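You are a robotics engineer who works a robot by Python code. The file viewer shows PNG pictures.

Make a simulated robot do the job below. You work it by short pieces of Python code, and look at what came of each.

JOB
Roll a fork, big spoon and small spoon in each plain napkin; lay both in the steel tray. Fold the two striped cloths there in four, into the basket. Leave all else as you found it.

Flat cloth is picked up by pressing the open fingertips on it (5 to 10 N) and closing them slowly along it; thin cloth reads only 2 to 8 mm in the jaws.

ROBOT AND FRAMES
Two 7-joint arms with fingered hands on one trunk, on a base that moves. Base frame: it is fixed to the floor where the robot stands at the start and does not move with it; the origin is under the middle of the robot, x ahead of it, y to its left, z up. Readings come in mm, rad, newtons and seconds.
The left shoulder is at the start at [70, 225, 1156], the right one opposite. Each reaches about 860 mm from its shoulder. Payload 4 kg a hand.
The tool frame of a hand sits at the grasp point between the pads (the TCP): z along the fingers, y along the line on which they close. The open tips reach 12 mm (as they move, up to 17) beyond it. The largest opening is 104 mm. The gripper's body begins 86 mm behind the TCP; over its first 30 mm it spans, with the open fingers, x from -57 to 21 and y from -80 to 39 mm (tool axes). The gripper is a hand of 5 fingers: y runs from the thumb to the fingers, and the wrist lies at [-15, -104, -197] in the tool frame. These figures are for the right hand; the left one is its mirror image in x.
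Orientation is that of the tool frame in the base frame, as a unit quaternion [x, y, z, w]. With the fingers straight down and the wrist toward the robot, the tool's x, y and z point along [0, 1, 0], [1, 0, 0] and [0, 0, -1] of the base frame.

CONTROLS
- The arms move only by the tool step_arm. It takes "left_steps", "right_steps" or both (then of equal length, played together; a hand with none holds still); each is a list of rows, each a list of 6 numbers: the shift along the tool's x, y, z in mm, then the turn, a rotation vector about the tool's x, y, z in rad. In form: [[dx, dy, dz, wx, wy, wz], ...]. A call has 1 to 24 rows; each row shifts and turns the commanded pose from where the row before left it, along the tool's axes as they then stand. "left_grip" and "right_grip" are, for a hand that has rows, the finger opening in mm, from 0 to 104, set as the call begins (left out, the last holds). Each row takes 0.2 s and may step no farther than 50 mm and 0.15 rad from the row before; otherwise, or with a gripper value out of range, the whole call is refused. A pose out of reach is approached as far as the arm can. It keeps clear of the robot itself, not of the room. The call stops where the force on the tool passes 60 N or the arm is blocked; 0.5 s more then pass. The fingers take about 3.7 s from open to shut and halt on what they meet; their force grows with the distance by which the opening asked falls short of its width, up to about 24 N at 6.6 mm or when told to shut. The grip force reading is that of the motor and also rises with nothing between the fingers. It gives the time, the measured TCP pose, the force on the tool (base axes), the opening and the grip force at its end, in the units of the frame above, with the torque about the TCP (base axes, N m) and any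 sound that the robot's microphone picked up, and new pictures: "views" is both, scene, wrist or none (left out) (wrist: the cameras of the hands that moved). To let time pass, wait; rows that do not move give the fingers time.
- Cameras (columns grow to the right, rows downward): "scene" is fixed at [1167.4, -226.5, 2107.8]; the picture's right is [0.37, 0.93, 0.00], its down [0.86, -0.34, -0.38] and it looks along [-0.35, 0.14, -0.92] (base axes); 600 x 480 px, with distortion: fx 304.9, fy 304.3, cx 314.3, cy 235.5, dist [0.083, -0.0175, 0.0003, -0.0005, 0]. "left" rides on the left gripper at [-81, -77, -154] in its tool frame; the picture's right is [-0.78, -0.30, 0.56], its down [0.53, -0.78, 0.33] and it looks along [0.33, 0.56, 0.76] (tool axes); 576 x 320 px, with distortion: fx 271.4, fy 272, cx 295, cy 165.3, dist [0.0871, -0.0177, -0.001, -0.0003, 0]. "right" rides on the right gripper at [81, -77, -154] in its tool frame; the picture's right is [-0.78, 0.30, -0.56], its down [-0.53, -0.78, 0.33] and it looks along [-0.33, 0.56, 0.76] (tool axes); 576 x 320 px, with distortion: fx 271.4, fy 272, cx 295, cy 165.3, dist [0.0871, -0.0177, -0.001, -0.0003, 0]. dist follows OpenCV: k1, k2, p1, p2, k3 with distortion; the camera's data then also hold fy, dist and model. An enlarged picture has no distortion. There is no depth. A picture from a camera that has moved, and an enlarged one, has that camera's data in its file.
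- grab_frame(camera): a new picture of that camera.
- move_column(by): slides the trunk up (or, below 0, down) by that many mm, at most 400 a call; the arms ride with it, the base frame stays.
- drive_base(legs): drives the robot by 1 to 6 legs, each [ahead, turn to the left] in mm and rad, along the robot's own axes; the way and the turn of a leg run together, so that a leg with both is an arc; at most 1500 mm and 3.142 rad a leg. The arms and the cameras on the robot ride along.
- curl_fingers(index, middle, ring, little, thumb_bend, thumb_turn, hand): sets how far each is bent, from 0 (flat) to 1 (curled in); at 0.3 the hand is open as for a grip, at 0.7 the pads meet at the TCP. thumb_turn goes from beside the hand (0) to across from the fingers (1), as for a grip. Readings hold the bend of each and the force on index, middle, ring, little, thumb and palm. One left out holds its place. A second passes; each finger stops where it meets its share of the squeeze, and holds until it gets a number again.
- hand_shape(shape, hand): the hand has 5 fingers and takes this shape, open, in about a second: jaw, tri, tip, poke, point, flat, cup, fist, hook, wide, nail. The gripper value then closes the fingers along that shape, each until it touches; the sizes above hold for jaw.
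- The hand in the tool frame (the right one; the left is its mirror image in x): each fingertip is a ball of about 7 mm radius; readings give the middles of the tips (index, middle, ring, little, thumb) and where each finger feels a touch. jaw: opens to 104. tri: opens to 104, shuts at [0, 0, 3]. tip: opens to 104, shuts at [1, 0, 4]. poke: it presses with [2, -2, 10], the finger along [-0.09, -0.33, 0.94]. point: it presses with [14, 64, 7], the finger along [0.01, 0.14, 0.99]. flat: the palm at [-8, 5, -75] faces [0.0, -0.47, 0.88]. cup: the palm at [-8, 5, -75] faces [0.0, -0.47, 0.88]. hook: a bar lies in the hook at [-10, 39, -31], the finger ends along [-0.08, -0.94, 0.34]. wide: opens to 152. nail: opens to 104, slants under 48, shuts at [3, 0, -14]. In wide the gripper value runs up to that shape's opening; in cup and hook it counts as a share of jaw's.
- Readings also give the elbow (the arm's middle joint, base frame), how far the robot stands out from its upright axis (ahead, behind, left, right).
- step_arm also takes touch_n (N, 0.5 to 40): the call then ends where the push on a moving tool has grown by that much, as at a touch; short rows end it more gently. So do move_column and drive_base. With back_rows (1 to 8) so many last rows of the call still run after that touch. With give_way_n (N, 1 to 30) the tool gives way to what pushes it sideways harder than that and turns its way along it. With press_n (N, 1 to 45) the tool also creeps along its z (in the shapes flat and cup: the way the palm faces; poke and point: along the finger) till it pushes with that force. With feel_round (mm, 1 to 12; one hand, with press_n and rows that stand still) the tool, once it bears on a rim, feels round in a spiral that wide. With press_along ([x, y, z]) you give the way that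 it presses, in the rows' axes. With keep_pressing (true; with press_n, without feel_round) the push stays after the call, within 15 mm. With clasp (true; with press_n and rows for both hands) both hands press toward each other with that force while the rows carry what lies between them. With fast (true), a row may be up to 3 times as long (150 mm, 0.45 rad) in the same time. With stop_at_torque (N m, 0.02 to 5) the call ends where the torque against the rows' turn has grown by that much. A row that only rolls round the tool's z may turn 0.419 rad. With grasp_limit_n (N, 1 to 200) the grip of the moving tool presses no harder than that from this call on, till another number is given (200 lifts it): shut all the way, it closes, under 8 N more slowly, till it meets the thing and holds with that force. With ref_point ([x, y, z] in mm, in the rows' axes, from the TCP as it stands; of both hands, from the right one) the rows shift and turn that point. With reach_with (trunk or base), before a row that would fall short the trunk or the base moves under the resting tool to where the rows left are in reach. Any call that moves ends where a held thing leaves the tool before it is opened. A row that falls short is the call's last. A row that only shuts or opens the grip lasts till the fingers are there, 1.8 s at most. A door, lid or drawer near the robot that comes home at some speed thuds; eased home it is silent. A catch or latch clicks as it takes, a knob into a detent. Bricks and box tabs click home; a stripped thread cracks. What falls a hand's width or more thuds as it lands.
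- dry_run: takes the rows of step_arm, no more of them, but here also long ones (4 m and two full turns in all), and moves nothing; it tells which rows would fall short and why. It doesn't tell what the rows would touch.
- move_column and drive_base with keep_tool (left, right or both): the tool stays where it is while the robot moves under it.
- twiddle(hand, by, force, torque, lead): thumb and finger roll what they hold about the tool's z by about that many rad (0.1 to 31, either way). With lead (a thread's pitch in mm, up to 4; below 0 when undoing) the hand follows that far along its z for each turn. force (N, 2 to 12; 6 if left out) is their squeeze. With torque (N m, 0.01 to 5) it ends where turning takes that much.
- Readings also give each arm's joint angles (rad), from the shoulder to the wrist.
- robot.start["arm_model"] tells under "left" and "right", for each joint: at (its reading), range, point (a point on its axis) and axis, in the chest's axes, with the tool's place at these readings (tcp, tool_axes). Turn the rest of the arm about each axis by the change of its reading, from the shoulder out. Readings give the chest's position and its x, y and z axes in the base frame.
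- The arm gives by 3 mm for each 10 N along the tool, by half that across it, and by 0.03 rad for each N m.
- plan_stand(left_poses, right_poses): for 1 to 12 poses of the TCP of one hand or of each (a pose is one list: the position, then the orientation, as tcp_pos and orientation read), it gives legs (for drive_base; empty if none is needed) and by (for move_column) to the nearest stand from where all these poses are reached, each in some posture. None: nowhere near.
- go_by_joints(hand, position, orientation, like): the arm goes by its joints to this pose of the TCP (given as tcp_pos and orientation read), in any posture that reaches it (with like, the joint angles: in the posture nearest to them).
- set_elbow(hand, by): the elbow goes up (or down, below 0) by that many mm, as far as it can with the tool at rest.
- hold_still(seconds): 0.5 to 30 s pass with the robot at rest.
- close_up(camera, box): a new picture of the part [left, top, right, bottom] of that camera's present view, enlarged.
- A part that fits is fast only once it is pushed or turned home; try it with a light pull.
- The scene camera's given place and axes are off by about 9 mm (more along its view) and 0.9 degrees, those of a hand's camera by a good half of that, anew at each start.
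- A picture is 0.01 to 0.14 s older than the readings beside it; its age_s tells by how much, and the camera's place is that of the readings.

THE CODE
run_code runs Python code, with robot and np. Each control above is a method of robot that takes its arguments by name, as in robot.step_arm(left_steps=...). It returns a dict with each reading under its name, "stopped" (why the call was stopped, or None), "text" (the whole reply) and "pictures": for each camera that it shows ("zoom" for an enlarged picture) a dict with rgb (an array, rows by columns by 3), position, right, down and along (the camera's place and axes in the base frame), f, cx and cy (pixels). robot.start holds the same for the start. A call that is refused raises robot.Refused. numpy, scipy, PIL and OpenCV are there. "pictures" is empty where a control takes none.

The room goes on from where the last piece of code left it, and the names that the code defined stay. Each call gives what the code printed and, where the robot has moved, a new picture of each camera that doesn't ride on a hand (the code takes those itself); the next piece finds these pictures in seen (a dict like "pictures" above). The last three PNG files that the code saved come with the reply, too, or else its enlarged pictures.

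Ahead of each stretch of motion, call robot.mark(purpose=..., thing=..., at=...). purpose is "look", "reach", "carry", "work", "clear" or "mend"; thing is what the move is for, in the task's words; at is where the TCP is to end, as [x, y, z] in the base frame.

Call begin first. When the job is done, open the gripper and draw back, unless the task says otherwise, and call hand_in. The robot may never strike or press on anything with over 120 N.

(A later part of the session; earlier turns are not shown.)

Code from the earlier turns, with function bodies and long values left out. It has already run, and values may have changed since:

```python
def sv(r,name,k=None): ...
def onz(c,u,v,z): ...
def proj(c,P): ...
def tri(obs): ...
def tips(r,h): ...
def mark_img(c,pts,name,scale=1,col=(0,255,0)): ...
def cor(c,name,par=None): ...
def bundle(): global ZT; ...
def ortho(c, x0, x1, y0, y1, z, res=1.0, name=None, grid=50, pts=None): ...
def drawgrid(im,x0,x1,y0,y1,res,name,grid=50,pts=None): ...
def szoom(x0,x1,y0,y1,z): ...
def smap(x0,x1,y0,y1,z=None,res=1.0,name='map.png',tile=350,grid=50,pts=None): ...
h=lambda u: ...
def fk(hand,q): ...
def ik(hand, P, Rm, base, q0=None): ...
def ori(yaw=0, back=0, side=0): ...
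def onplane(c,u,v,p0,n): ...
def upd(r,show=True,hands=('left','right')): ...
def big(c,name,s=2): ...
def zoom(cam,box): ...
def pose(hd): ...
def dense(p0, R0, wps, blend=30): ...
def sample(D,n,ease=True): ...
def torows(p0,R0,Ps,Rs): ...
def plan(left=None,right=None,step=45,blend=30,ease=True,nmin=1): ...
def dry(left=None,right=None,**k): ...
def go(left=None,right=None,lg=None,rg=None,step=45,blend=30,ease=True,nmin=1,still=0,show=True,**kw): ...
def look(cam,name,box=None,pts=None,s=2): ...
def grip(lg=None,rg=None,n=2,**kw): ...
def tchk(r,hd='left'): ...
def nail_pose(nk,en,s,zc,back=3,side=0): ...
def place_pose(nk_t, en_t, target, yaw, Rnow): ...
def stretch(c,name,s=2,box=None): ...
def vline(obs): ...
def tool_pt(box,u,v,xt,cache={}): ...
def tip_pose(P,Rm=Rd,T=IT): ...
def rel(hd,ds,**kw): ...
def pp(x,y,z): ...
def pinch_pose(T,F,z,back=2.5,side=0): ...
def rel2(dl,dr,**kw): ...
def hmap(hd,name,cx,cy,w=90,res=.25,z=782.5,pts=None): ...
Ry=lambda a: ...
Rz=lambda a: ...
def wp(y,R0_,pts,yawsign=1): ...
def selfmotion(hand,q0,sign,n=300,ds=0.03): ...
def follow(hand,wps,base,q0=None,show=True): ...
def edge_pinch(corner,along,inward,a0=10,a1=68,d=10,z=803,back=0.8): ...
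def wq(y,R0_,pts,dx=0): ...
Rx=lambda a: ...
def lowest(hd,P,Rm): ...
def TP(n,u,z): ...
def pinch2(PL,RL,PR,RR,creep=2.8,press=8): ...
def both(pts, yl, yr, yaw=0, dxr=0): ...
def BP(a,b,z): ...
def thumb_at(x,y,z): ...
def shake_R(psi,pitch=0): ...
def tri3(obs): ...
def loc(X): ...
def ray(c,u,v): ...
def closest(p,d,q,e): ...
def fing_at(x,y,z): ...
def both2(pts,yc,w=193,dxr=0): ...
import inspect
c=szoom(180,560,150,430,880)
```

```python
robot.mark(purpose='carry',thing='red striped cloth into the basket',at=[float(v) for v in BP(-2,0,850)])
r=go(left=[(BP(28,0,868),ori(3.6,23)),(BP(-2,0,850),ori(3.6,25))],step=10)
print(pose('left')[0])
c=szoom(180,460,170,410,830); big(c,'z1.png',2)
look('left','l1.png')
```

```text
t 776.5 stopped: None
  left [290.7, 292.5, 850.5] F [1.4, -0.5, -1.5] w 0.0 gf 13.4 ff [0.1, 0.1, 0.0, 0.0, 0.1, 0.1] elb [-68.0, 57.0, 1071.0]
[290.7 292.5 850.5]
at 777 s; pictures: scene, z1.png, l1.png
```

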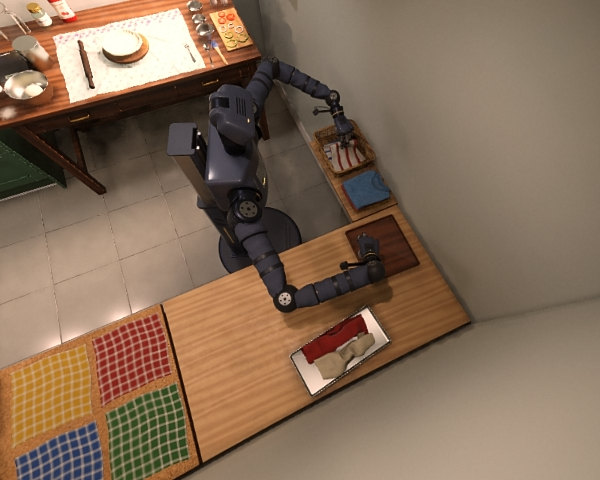

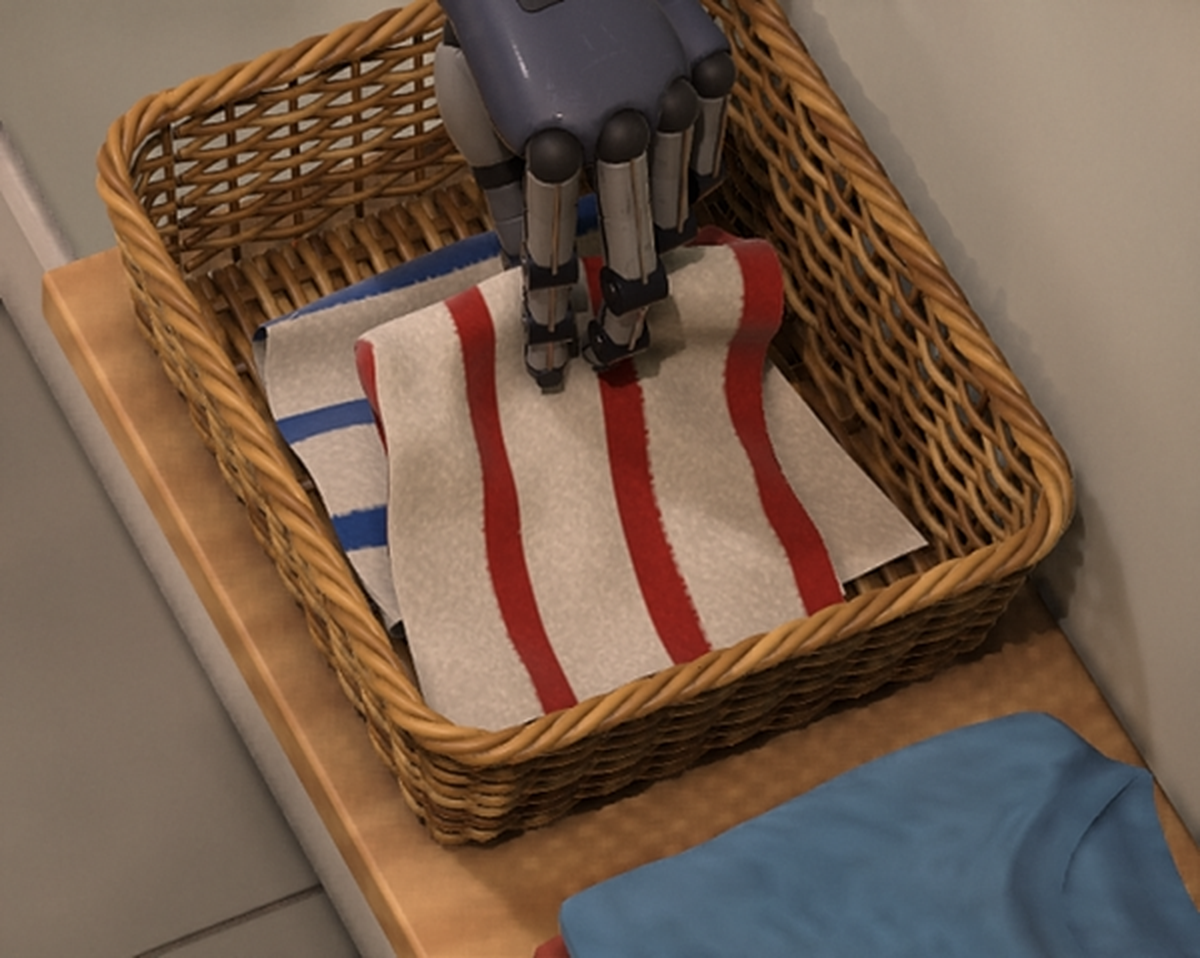

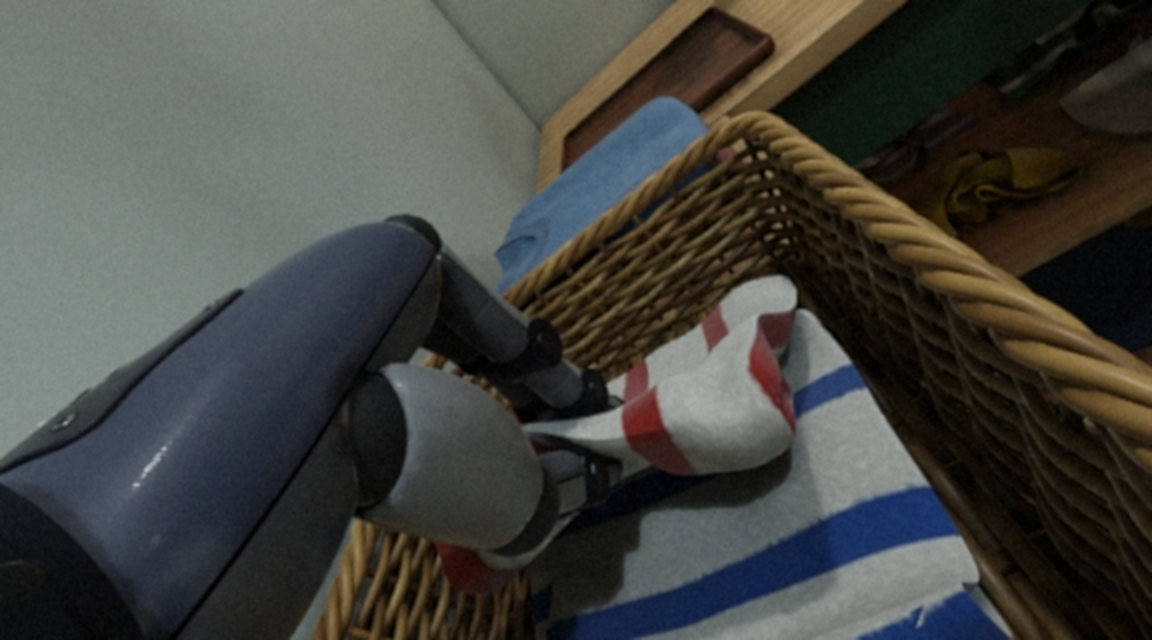

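```python
robot.mark(purpose='clear',thing='red striped cloth in the basket',at=[float(v) for v in BP(-22,0,870)])
r=go(left=[(BP(-12,0,858),ori(3.6,27)),(BP(-22,0,870),ori(3.6,28))],lg=30,nmin=7,still=1)
print(pose('left')[0])
c=szoom(180,460,170,410,830); big(c,'z1.png',2)
look('left','l1.png')
```

```text
t 778.4 stopped: None
  left [270.6, 290.2, 870.0] F [0.8, -1.2, -1.8] w 30.8 gf 0.1 ff [0.1, 0.0, 0.0, 0.0, 0.0, 0.0] elb [-79.0, 42.0, 1076.0]
[270.6 290.2 870. ]
at 778 s; pictures: scene, z1.png, l1.png
```

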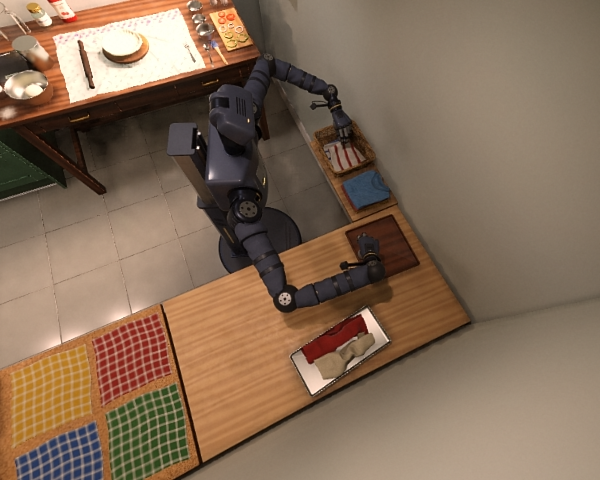

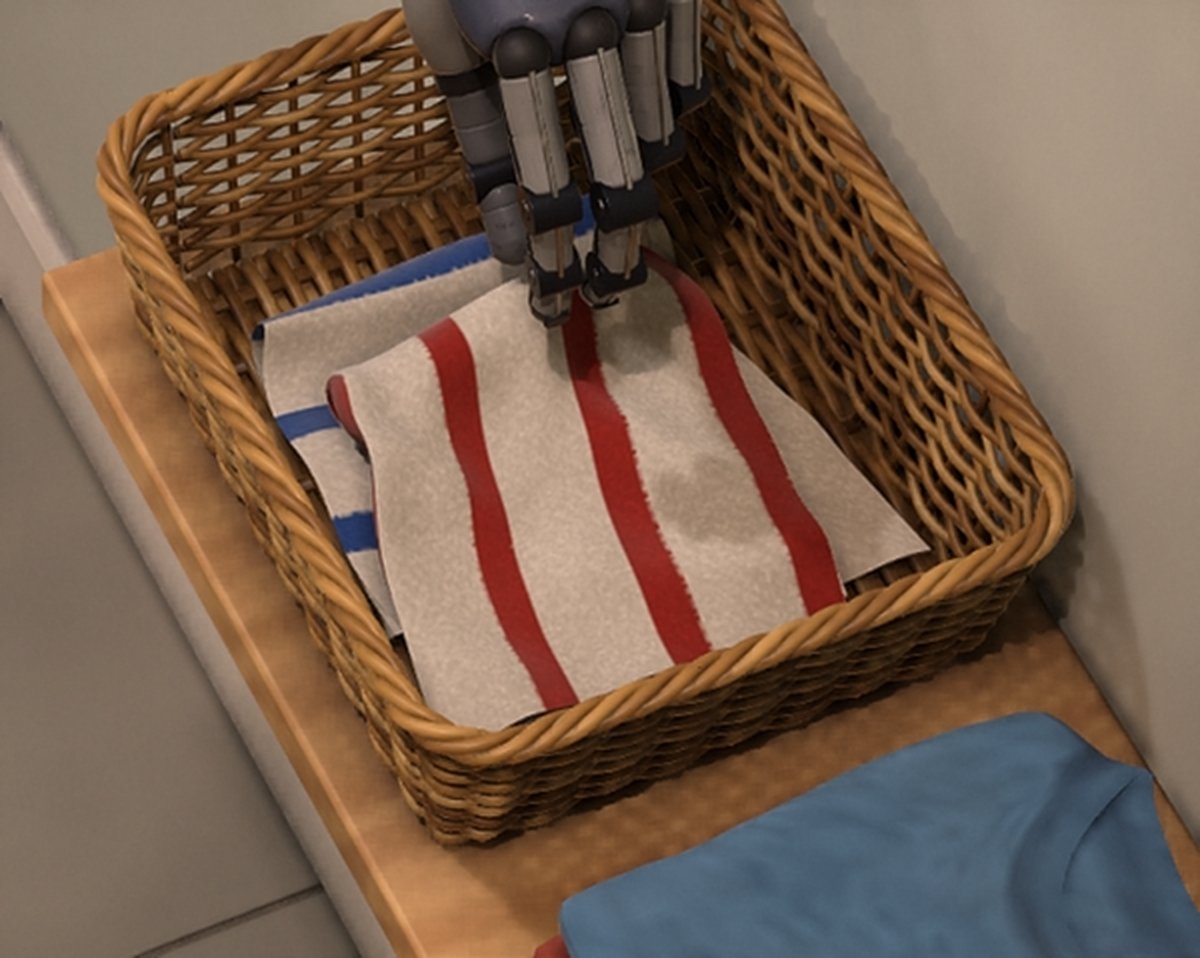

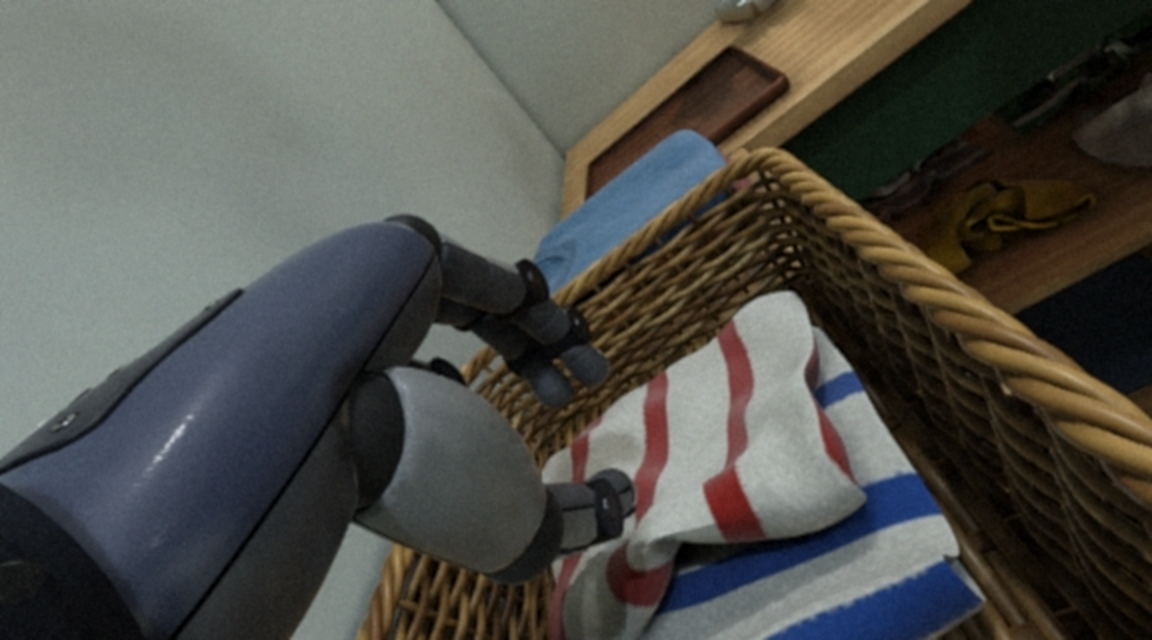

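```python
c=robot.close_up(camera='left',box=[230,130,530,320]); big(c['pictures']['zoom'],'l0.png',1.5) if False else None
from PIL import Image
Image.fromarray(c['pictures']['zoom']['rgb']).resize((1200,760)).save('l0.png')
robot.mark(purpose='clear',thing='red striped cloth in the basket',at=[float(v) for v in BP(-25,-15,960)])
r=go(left=[(BP(-24,0,910),ori(3.6,23)),(BP(-25,-15,960),ori(3.6,15))],step=20)
print(pose('left')[0])
c=szoom(180,460,170,410,830); big(c,'z1.png',2)
look('left','l1.png')
```

```text
t 780.2 stopped: None
  left [269.2, 275.9, 960.1] F [0.0, 0.0, -1.7] w 30.8 gf 0.0 ff [0.0, 0.0, 0.0, 0.0, 0.1, 0.0] elb [-81.0, 41.0, 1107.0]
[269.2 275.9 960.1]
at 780 s; pictures: scene, l0.png, z1.png, l1.png
```

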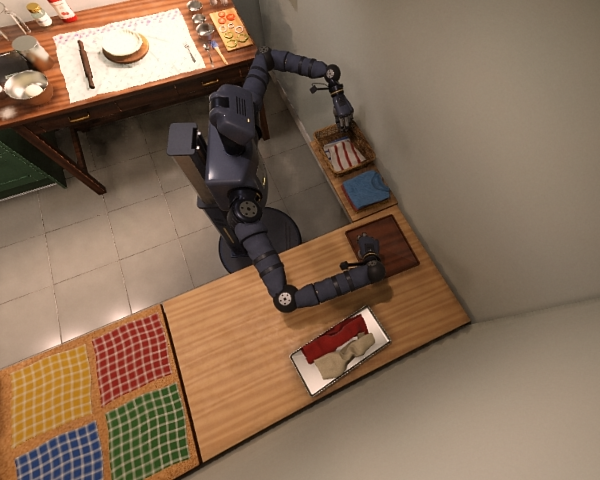

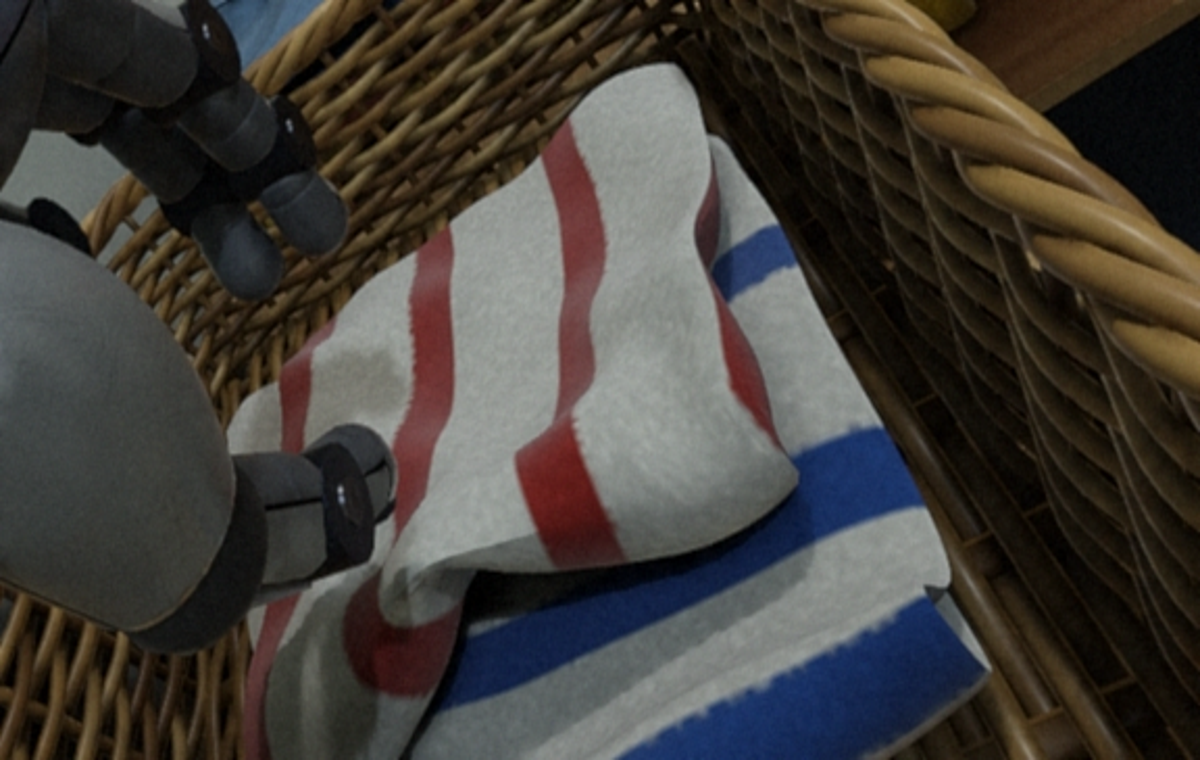

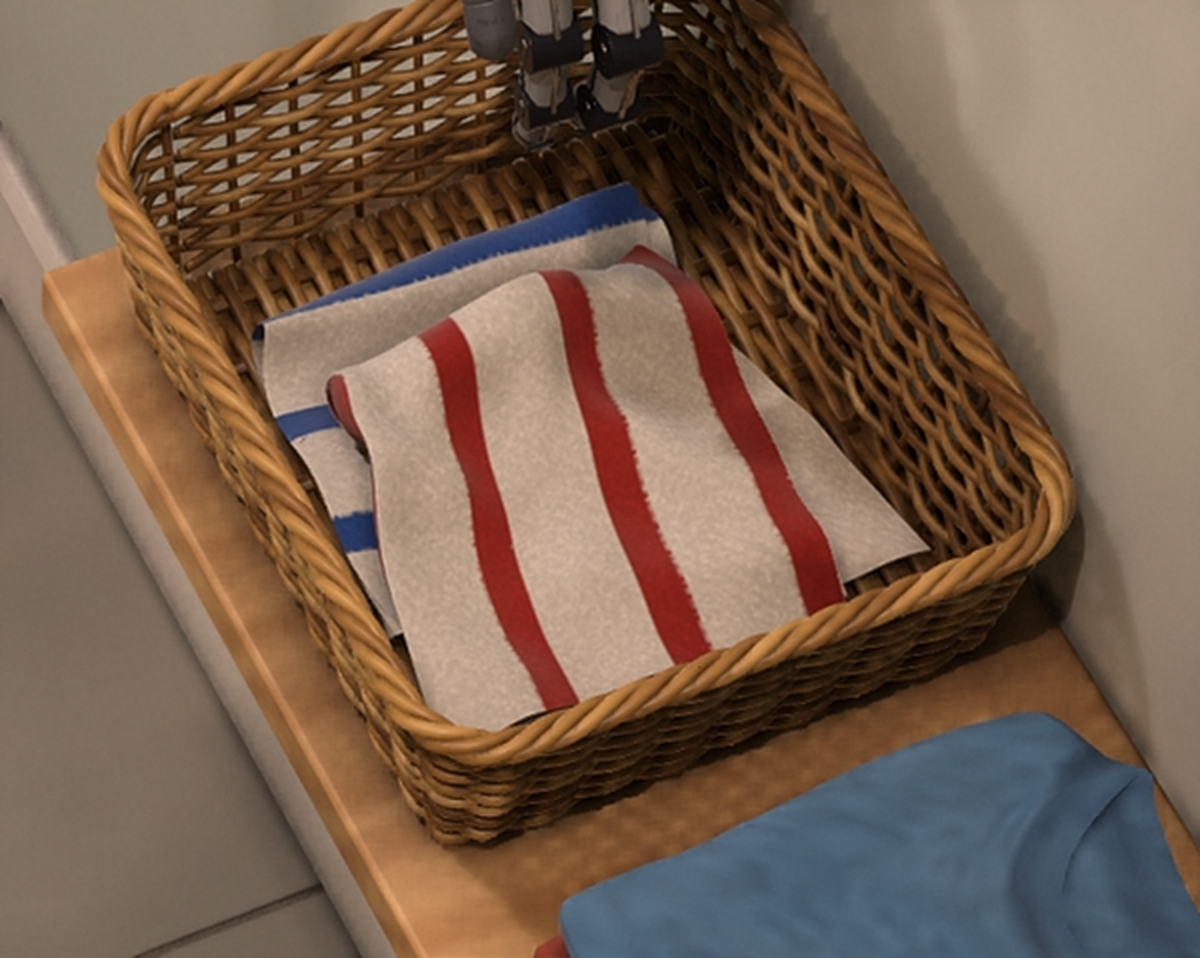

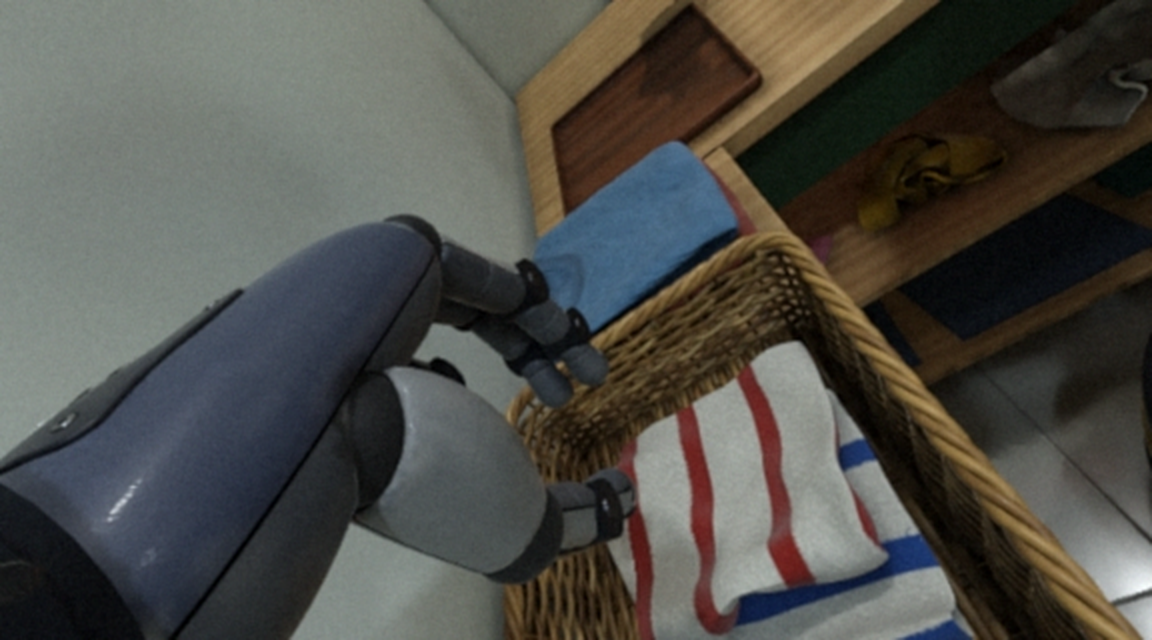

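```python
import inspect
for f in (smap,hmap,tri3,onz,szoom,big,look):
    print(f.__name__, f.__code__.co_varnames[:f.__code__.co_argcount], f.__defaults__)
smap(180,420,170,410,805,0.25,'m1.png')
cl=robot.close_up(camera='left',box=[270,150,530,320])['pictures']['zoom']
print(cl['rgb'].shape)
Image.fromarray(cl['rgb']).resize((cl['rgb'].shape[1]*2,cl['rgb'].shape[0]*2),Image.LANCZOS).save('l0.png')
cs=szoom(180,460,170,410,830); big(cs,'z1.png',2)
```

```text
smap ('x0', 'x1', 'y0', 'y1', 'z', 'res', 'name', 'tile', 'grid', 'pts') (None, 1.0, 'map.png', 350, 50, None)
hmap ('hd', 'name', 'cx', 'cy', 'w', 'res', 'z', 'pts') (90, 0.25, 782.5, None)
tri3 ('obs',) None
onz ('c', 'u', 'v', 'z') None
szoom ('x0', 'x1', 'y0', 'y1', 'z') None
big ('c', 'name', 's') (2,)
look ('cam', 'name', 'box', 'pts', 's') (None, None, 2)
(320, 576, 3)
at 780 s; pictures: m1.png, l0.png, z1.png
```

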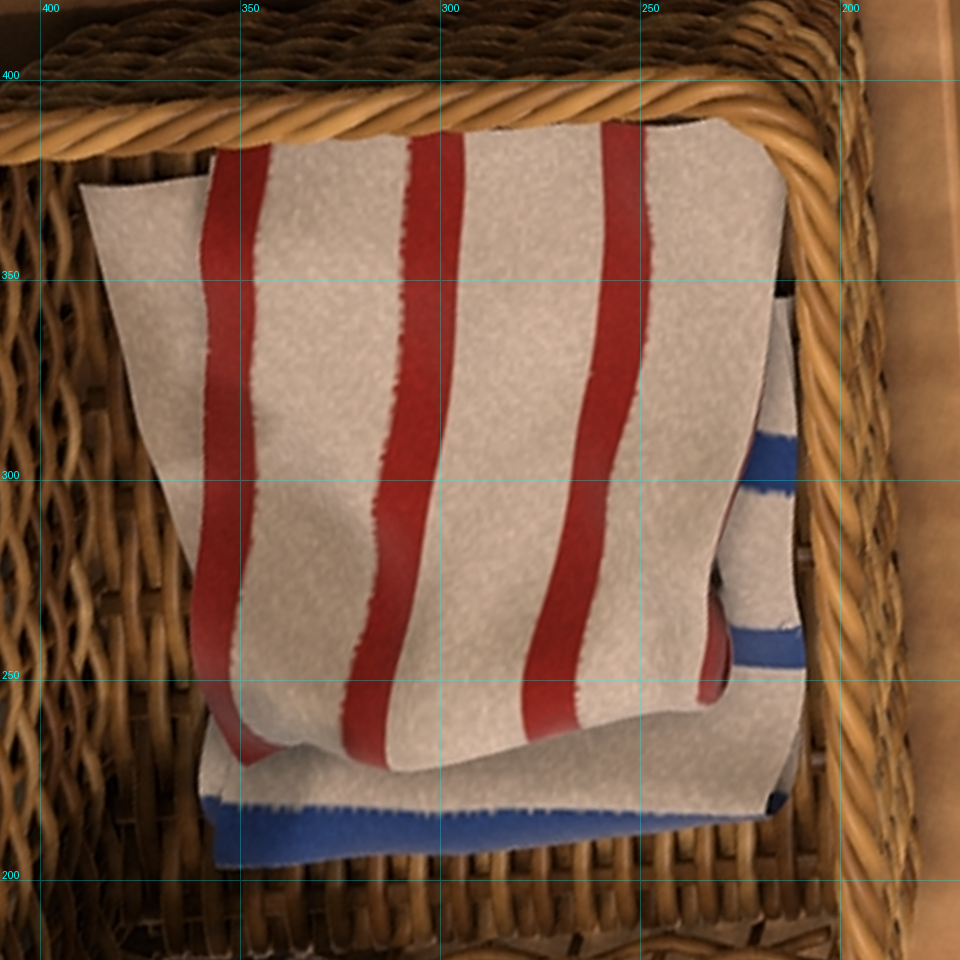

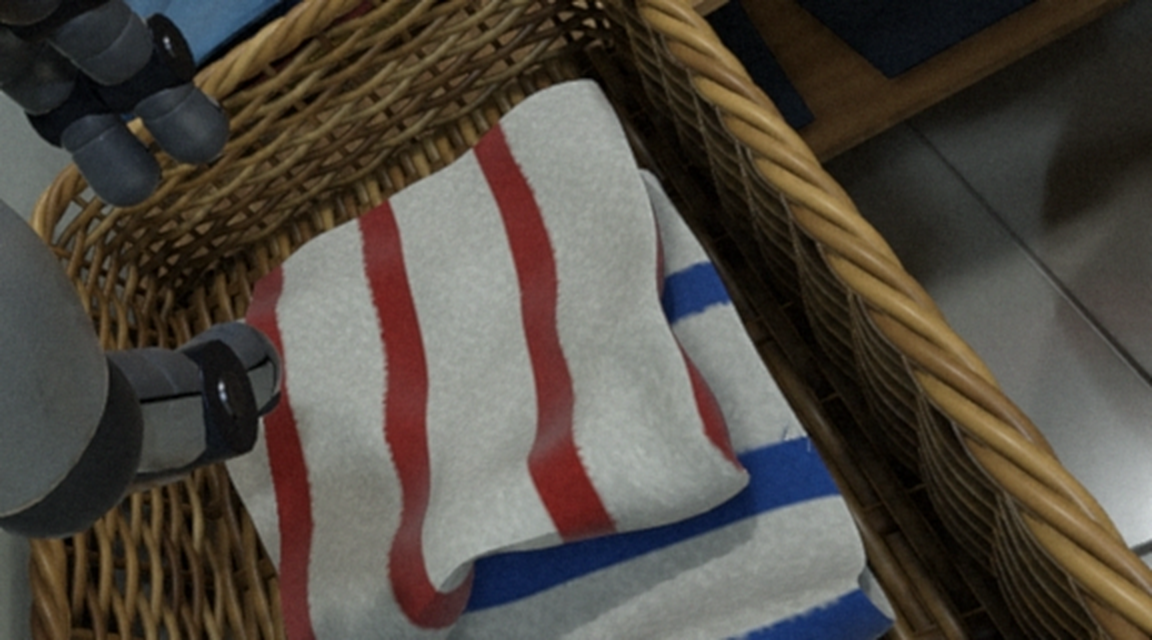

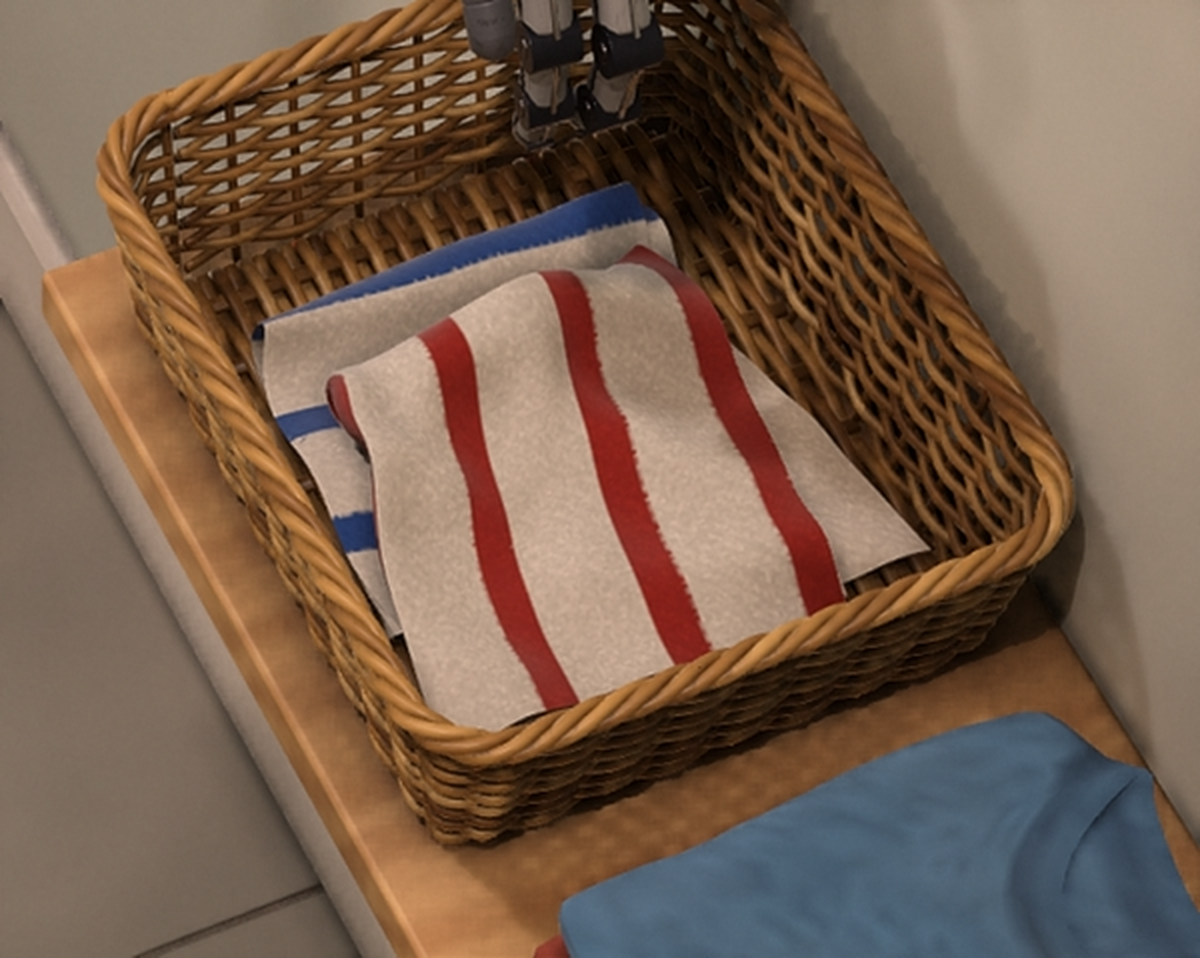

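```python
def T(ul,us):
    try:
        return tri3([(cl,ul[0]/2,ul[1]/2),(cs,us[0]/2,us[1]/2)])
    except Exception as e:
        return e
print('mid crest',T((405,585),(560,280)))
print('s1 crest',T((553,455),(440,330)))
print('corner',T((745,478),(338,382)))
print('free s1',T((488,138),(558,708)))
print('blue corner',T((865,580),(262,325)))
print('blue s',T((712,263),(338,520)), T((805,437),(280,418)))
```

```text
mid crest too many values to unpack (expected 2)
s1 crest too many values to unpack (expected 2)
corner too many values to unpack (expected 2)
free s1 too many values to unpack (expected 2)
blue corner too many values to unpack (expected 2)
blue s too many values to unpack (expected 2) too many values to unpack (expected 2)
at 780 s; pictures: none, as the robot has not moved
```

```python
def rr(c,u,v):
    d=np.array(c['along'])+np.array(c['right'])*(u-c['cx'])/c['f']+np.array(c['down'])*(v-c['cy'])/c['f']
    return np.array(c['position']),d/np.linalg.norm(d)
def T2(obs):
    A=np.zeros((3,3));b=np.zeros(3)
    for p,d in obs:
        M=np.eye(3)-np.outer(d,d);A+=M;b+=M@p
    x=np.linalg.solve(A,b)
    return np.round(x,0),[round(float(np.linalg.norm(np.cross(x-p,d))),1) for p,d in obs]
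def T(ul,us):
    try: o2=ray(cs,us[0]/2,us[1]/2)
    except Exception as e: print(e)
    return T2([rr(cl,ul[0]/2,ul[1]/2),rr(cs,us[0]/2,us[1]/2)])
print(cs['position'], robot.start['pictures']['scene']['position'])
print('mid crest',T((405,585),(560,280)))
print('s1 crest',T((553,455),(440,330)))
print('corner',T((745,478),(338,382)))
print('free s1',T((488,138),(558,708)))
print('blue corner',T((865,580),(262,325)))
print('blue s',T((712,263),(345,550)), T((805,437),(288,440)))
```

```text
[1167.4 -226.5 2107.8] [1167.4 -226.5 2107.8]
mid crest (array([249., 303., 831.]), [7.0, 7.0])
s1 crest (array([262., 255., 841.]), [6.4, 6.4])
corner (array([252., 223., 816.]), [4.7, 4.7])
free s1 (array([385., 249., 800.]), [9.2, 9.2])
blue corner (array([225., 208., 819.]), [5.8, 5.8])
blue s (array([308., 205., 806.]), [7.5, 7.5]) (array([260., 205., 803.]), [7.5, 7.5])
at 780 s; pictures: none, as the robot has not moved
```

```python
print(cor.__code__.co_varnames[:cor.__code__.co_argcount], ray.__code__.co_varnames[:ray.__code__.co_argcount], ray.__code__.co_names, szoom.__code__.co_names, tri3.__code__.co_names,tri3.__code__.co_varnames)
cc=cor(cs); print(cc['position'])
def T(ul,us):
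    return T2([rr(cl,ul[0]/2,ul[1]/2),rr(cc,us[0]/2,us[1]/2)])
print('mid crest',T((405,585),(560,280)))
print('s1 crest',T((553,455),(440,330)))
print('corner',T((745,478),(338,382)))
print('free s1',T((488,138),(558,708)))
print('blue corner',T((865,580),(262,325)))
print('blue s',T((712,263),(345,550)), T((805,437),(288,440)))
```

```text
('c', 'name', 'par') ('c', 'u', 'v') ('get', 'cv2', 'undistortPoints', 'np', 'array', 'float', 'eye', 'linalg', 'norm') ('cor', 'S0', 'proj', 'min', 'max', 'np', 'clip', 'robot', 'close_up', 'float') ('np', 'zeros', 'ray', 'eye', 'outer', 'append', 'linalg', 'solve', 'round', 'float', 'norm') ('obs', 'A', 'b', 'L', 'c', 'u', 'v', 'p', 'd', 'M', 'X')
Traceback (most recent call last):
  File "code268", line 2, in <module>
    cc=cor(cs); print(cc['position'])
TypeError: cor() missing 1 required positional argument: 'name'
at 780 s; pictures: none, as the robot has not moved
```

```python
cc=cor(cs,'scene'); print(cc['position'], cs['position'], cs.keys())
cl2=cor(cl,'left'); print(cl2['position'],cl['position'])
def T(ul,us,a=None,b=None):
    return T2([rr(cl2,ul[0]/2,ul[1]/2),rr(cc,us[0]/2,us[1]/2)])
print('mid crest',T((405,585),(560,280)))
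print('s1 crest',T((553,455),(440,330)))
print('corner',T((745,478),(338,382)))
print('free s1',T((488,138),(558,708)))
print('blue corner',T((865,580),(262,325)))
print('blue s',T((712,263),(345,550)), T((805,437),(288,440)))
```

```text
[1162.272 -218.419 2101.3  ] [1167.4 -226.5 2107.8] dict_keys(['position', 'right', 'down', 'along', 'f', 'cx', 'cy', 'age_s', 'rgb'])
[ 158.941  186.762 1088.67 ] [ 160.   187.5 1089.7]
mid crest (array([250., 310., 828.]), [0.8, 0.8])
s1 crest (array([262., 261., 838.]), [0.2, 0.2])
corner (array([252., 229., 813.]), [2.3, 2.3])
free s1 (array([385., 256., 798.]), [0.4, 0.4])
blue corner (array([225., 214., 816.]), [0.9, 0.9])
blue s (array([309., 211., 803.]), [0.4, 0.4]) (array([260., 211., 800.]), [0.1, 0.1])
at 780 s; pictures: none, as the robot has not moved
```

```python
wp=[(np.array([266.,280,935]),ori(45,10)),(np.array([259.,288,880]),ori(96,4))]
try:
    print(dry(left=wp))
except Exception as e: print('dry',e)
```

```text
13 rows; every row is in reach
left fingertips at the last pose, as now bent (base frame): [[266.0, 311.0, 877.0], [248.0, 310.0, 877.0], [235.0, 275.0, 934.0], [223.0, 272.0, 941.0], [261.0, 266.0, 875.0]]
{'stopped': None, 'text': 'every row is in reach\nleft fingertips at the last pose, as now bent (base frame): [[266.0, 311.0, 877.0], [248.0, 310.0, 877.0], [235.0, 275.0, 934.0], [223.0, 272.0, 941.0], [261.0, 266.0, 875.0]]', 'every row is in reach': '', 'left fingertips at the last pose, as now bent (base frame)': [[266.0, 311.0, 877.0], [248.0, 310.0, 877.0], [235.0, 275.0, 934.0], [223.0, 272.0, 941.0], [261.0, 266.0, 875.0]], 'pictures': {}}
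at 780 s; pictures: scene
```

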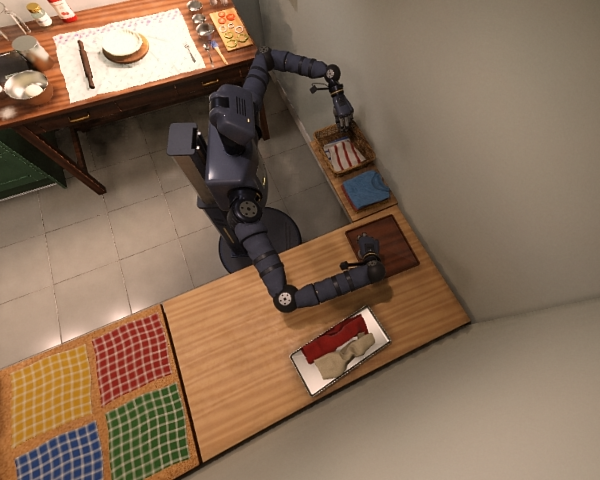

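```python
robot.mark(purpose='reach',thing='crest of the red striped cloth',at=[263,288,875])
wp=[(np.array([267.,280,935]),ori(45,10)),(np.array([263.,288,875]),ori(96,4))]
r=go(left=wp,lg=34,step=20)
cl=robot.close_up(camera='left',box=[200,110,560,320])['pictures']['zoom']; big(cl,'l0.png',2)
cs=szoom(180,460,170,410,830); big(cs,'z1.png',2)
```

```text
t 786.6 stopped: None
  left [263.5, 288.3, 874.0] F [0.8, 0.5, -0.8] w 33.9 gf 0.1 ff [0.1, 0.1, 0.0, 0.0, 0.0, 0.0] elb [-41.0, 93.0, 1088.0]
at 787 s; pictures: scene, l0.png, z1.png
```

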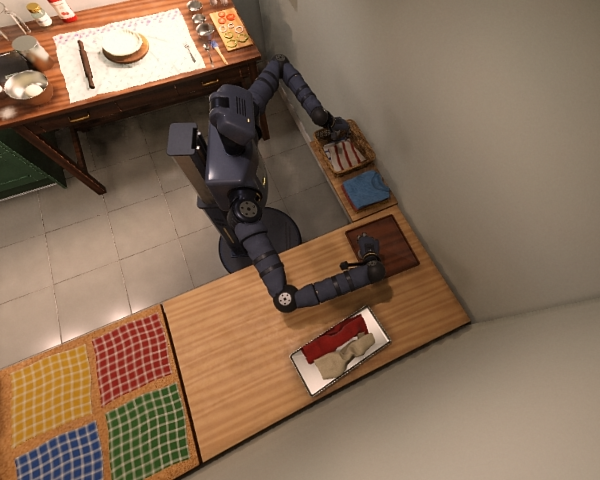

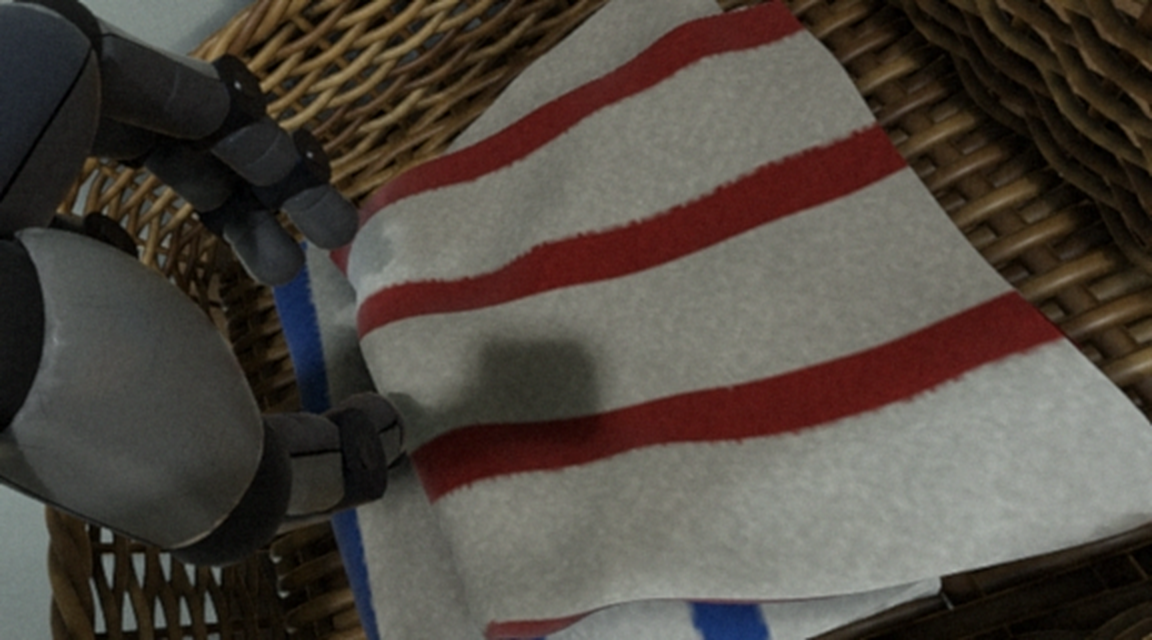

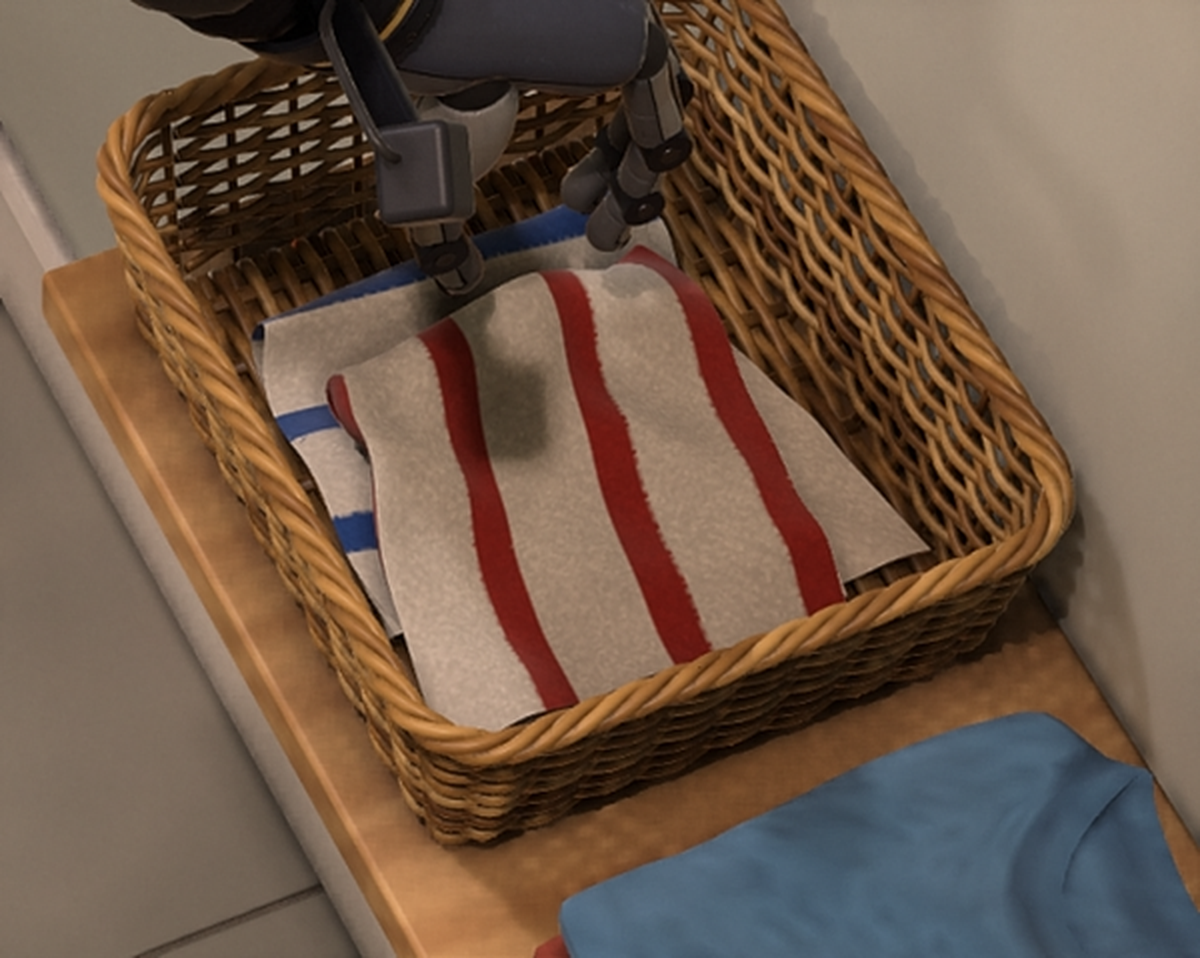

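```python
robot.mark(purpose='work',thing='pat the red striped cloth flat',at=[256,288,810])
r=go(left=[(np.array([263.,288,843]),ori(96,4))],step=16)
r=go(left=[(np.array([258.,288,820]),ori(96,3)),(np.array([256.,288,806]),ori(96,3))],lg=52,step=5,touch_n=5)
cl=robot.close_up(camera='left',box=[200,110,560,320])['pictures']['zoom']; big(cl,'l0.png',2)
cs=szoom(180,460,170,410,830); big(cs,'z1.png',2)
```

```text
t 787.9 stopped: None
  left [261.4, 287.9, 843.8] F [-0.3, 0.1, 0.9] w 33.9 gf 0.0 ff [0.1, 0.0, 0.1, 0.0, 0.1, 0.1] elb [-38.0, 95.0, 1081.0]
t 790.3 stopped: None
  left [256.6, 287.7, 807.7] F [-0.2, 0.5, 4.9] w 50.8 gf 0.1 ff [0.0, 0.1, 0.0, 0.0, 0.0, 0.0] elb [-39.0, 92.0, 1070.0]
at 791 s; pictures: scene, l0.png, z1.png
```

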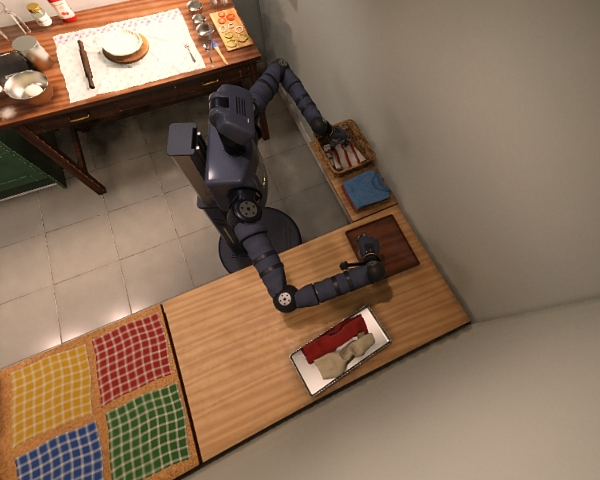

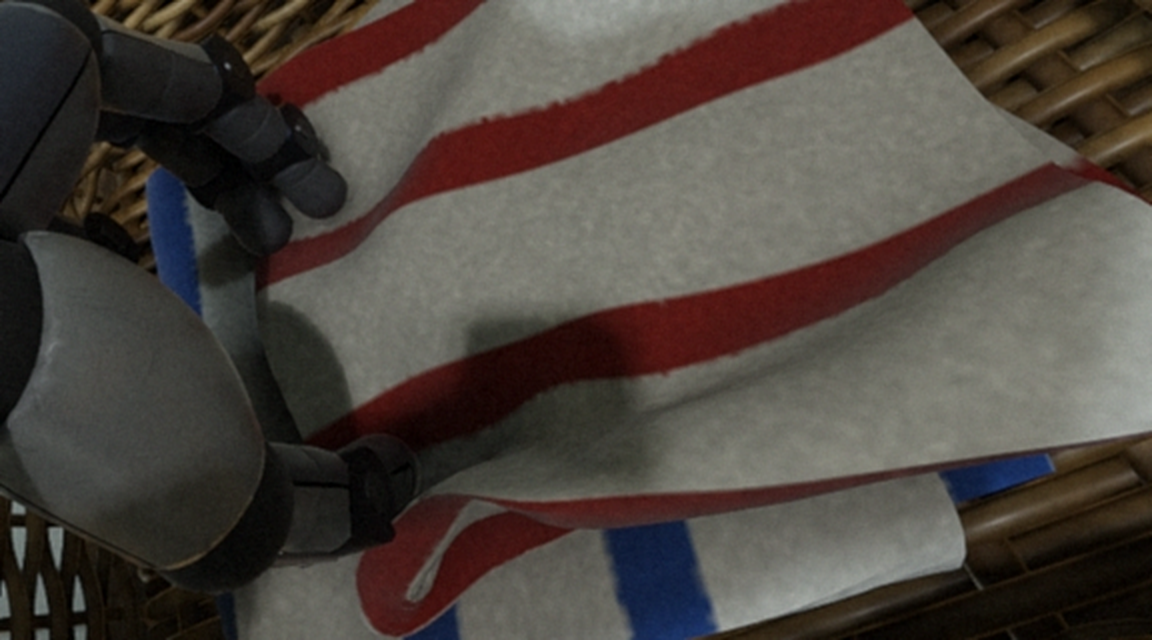

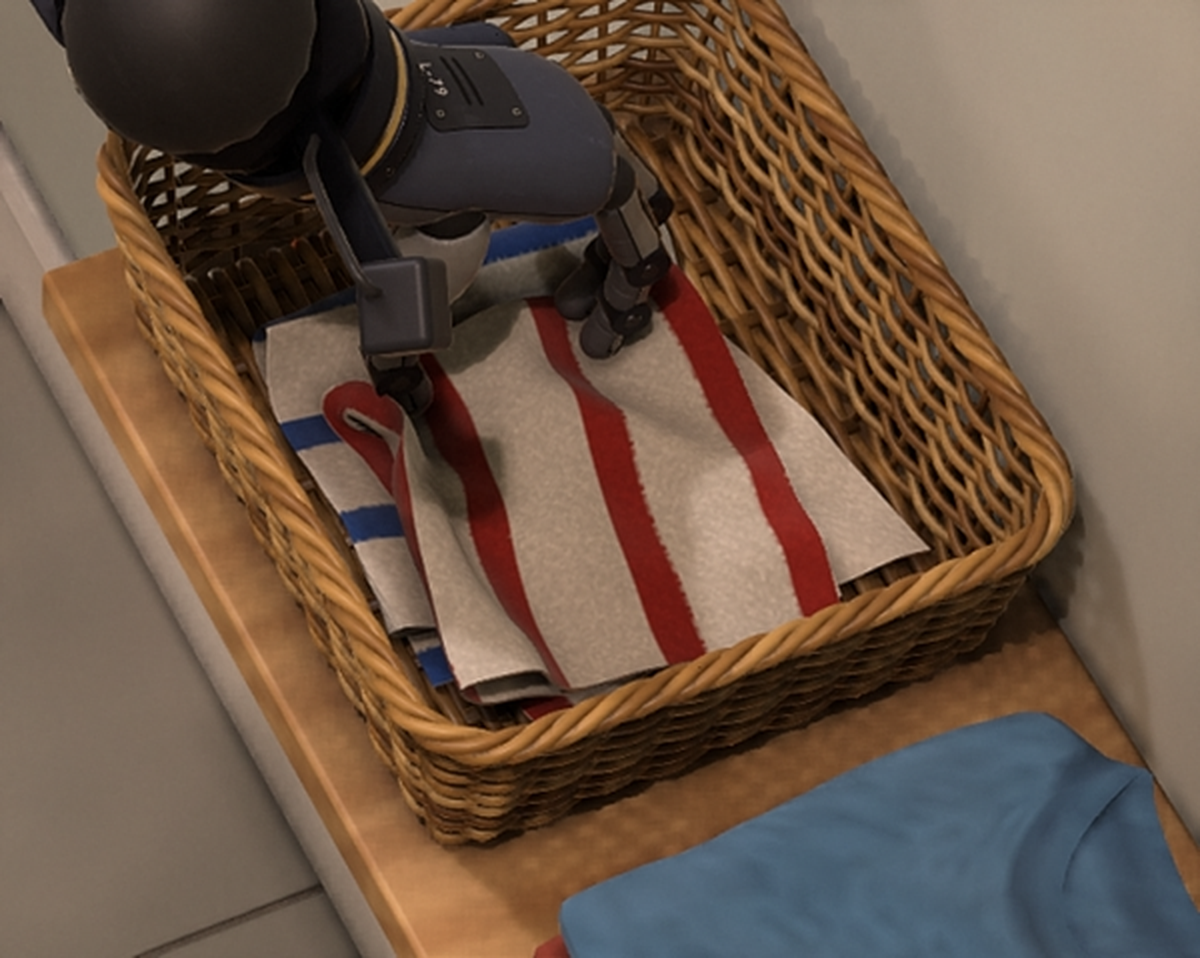

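```python
robot.mark(purpose='clear',thing='red striped cloth in the basket',at=[258,288,880])
r=go(left=[(np.array([256.,288,830]),ori(96,3)),(np.array([258.,288,880]),ori(96,4))],step=12)
cl=robot.close_up(camera='left',box=[200,110,576,320])['pictures']['zoom']; big(cl,'l0.png',2)
cs=szoom(180,460,170,410,830); big(cs,'z1.png',2)
smap(180,420,170,410,805,0.25,'m1.png')
```

```text
t 792.7 stopped: None
  left [257.6, 288.4, 877.6] F [1.9, 0.0, -0.4] w 51.9 gf 0.1 ff [0.0, 0.0, 0.0, 0.0, 0.0, 0.0] elb [-44.0, 90.0, 1093.0]
at 793 s; pictures: scene, l0.png, z1.png, m1.png
```

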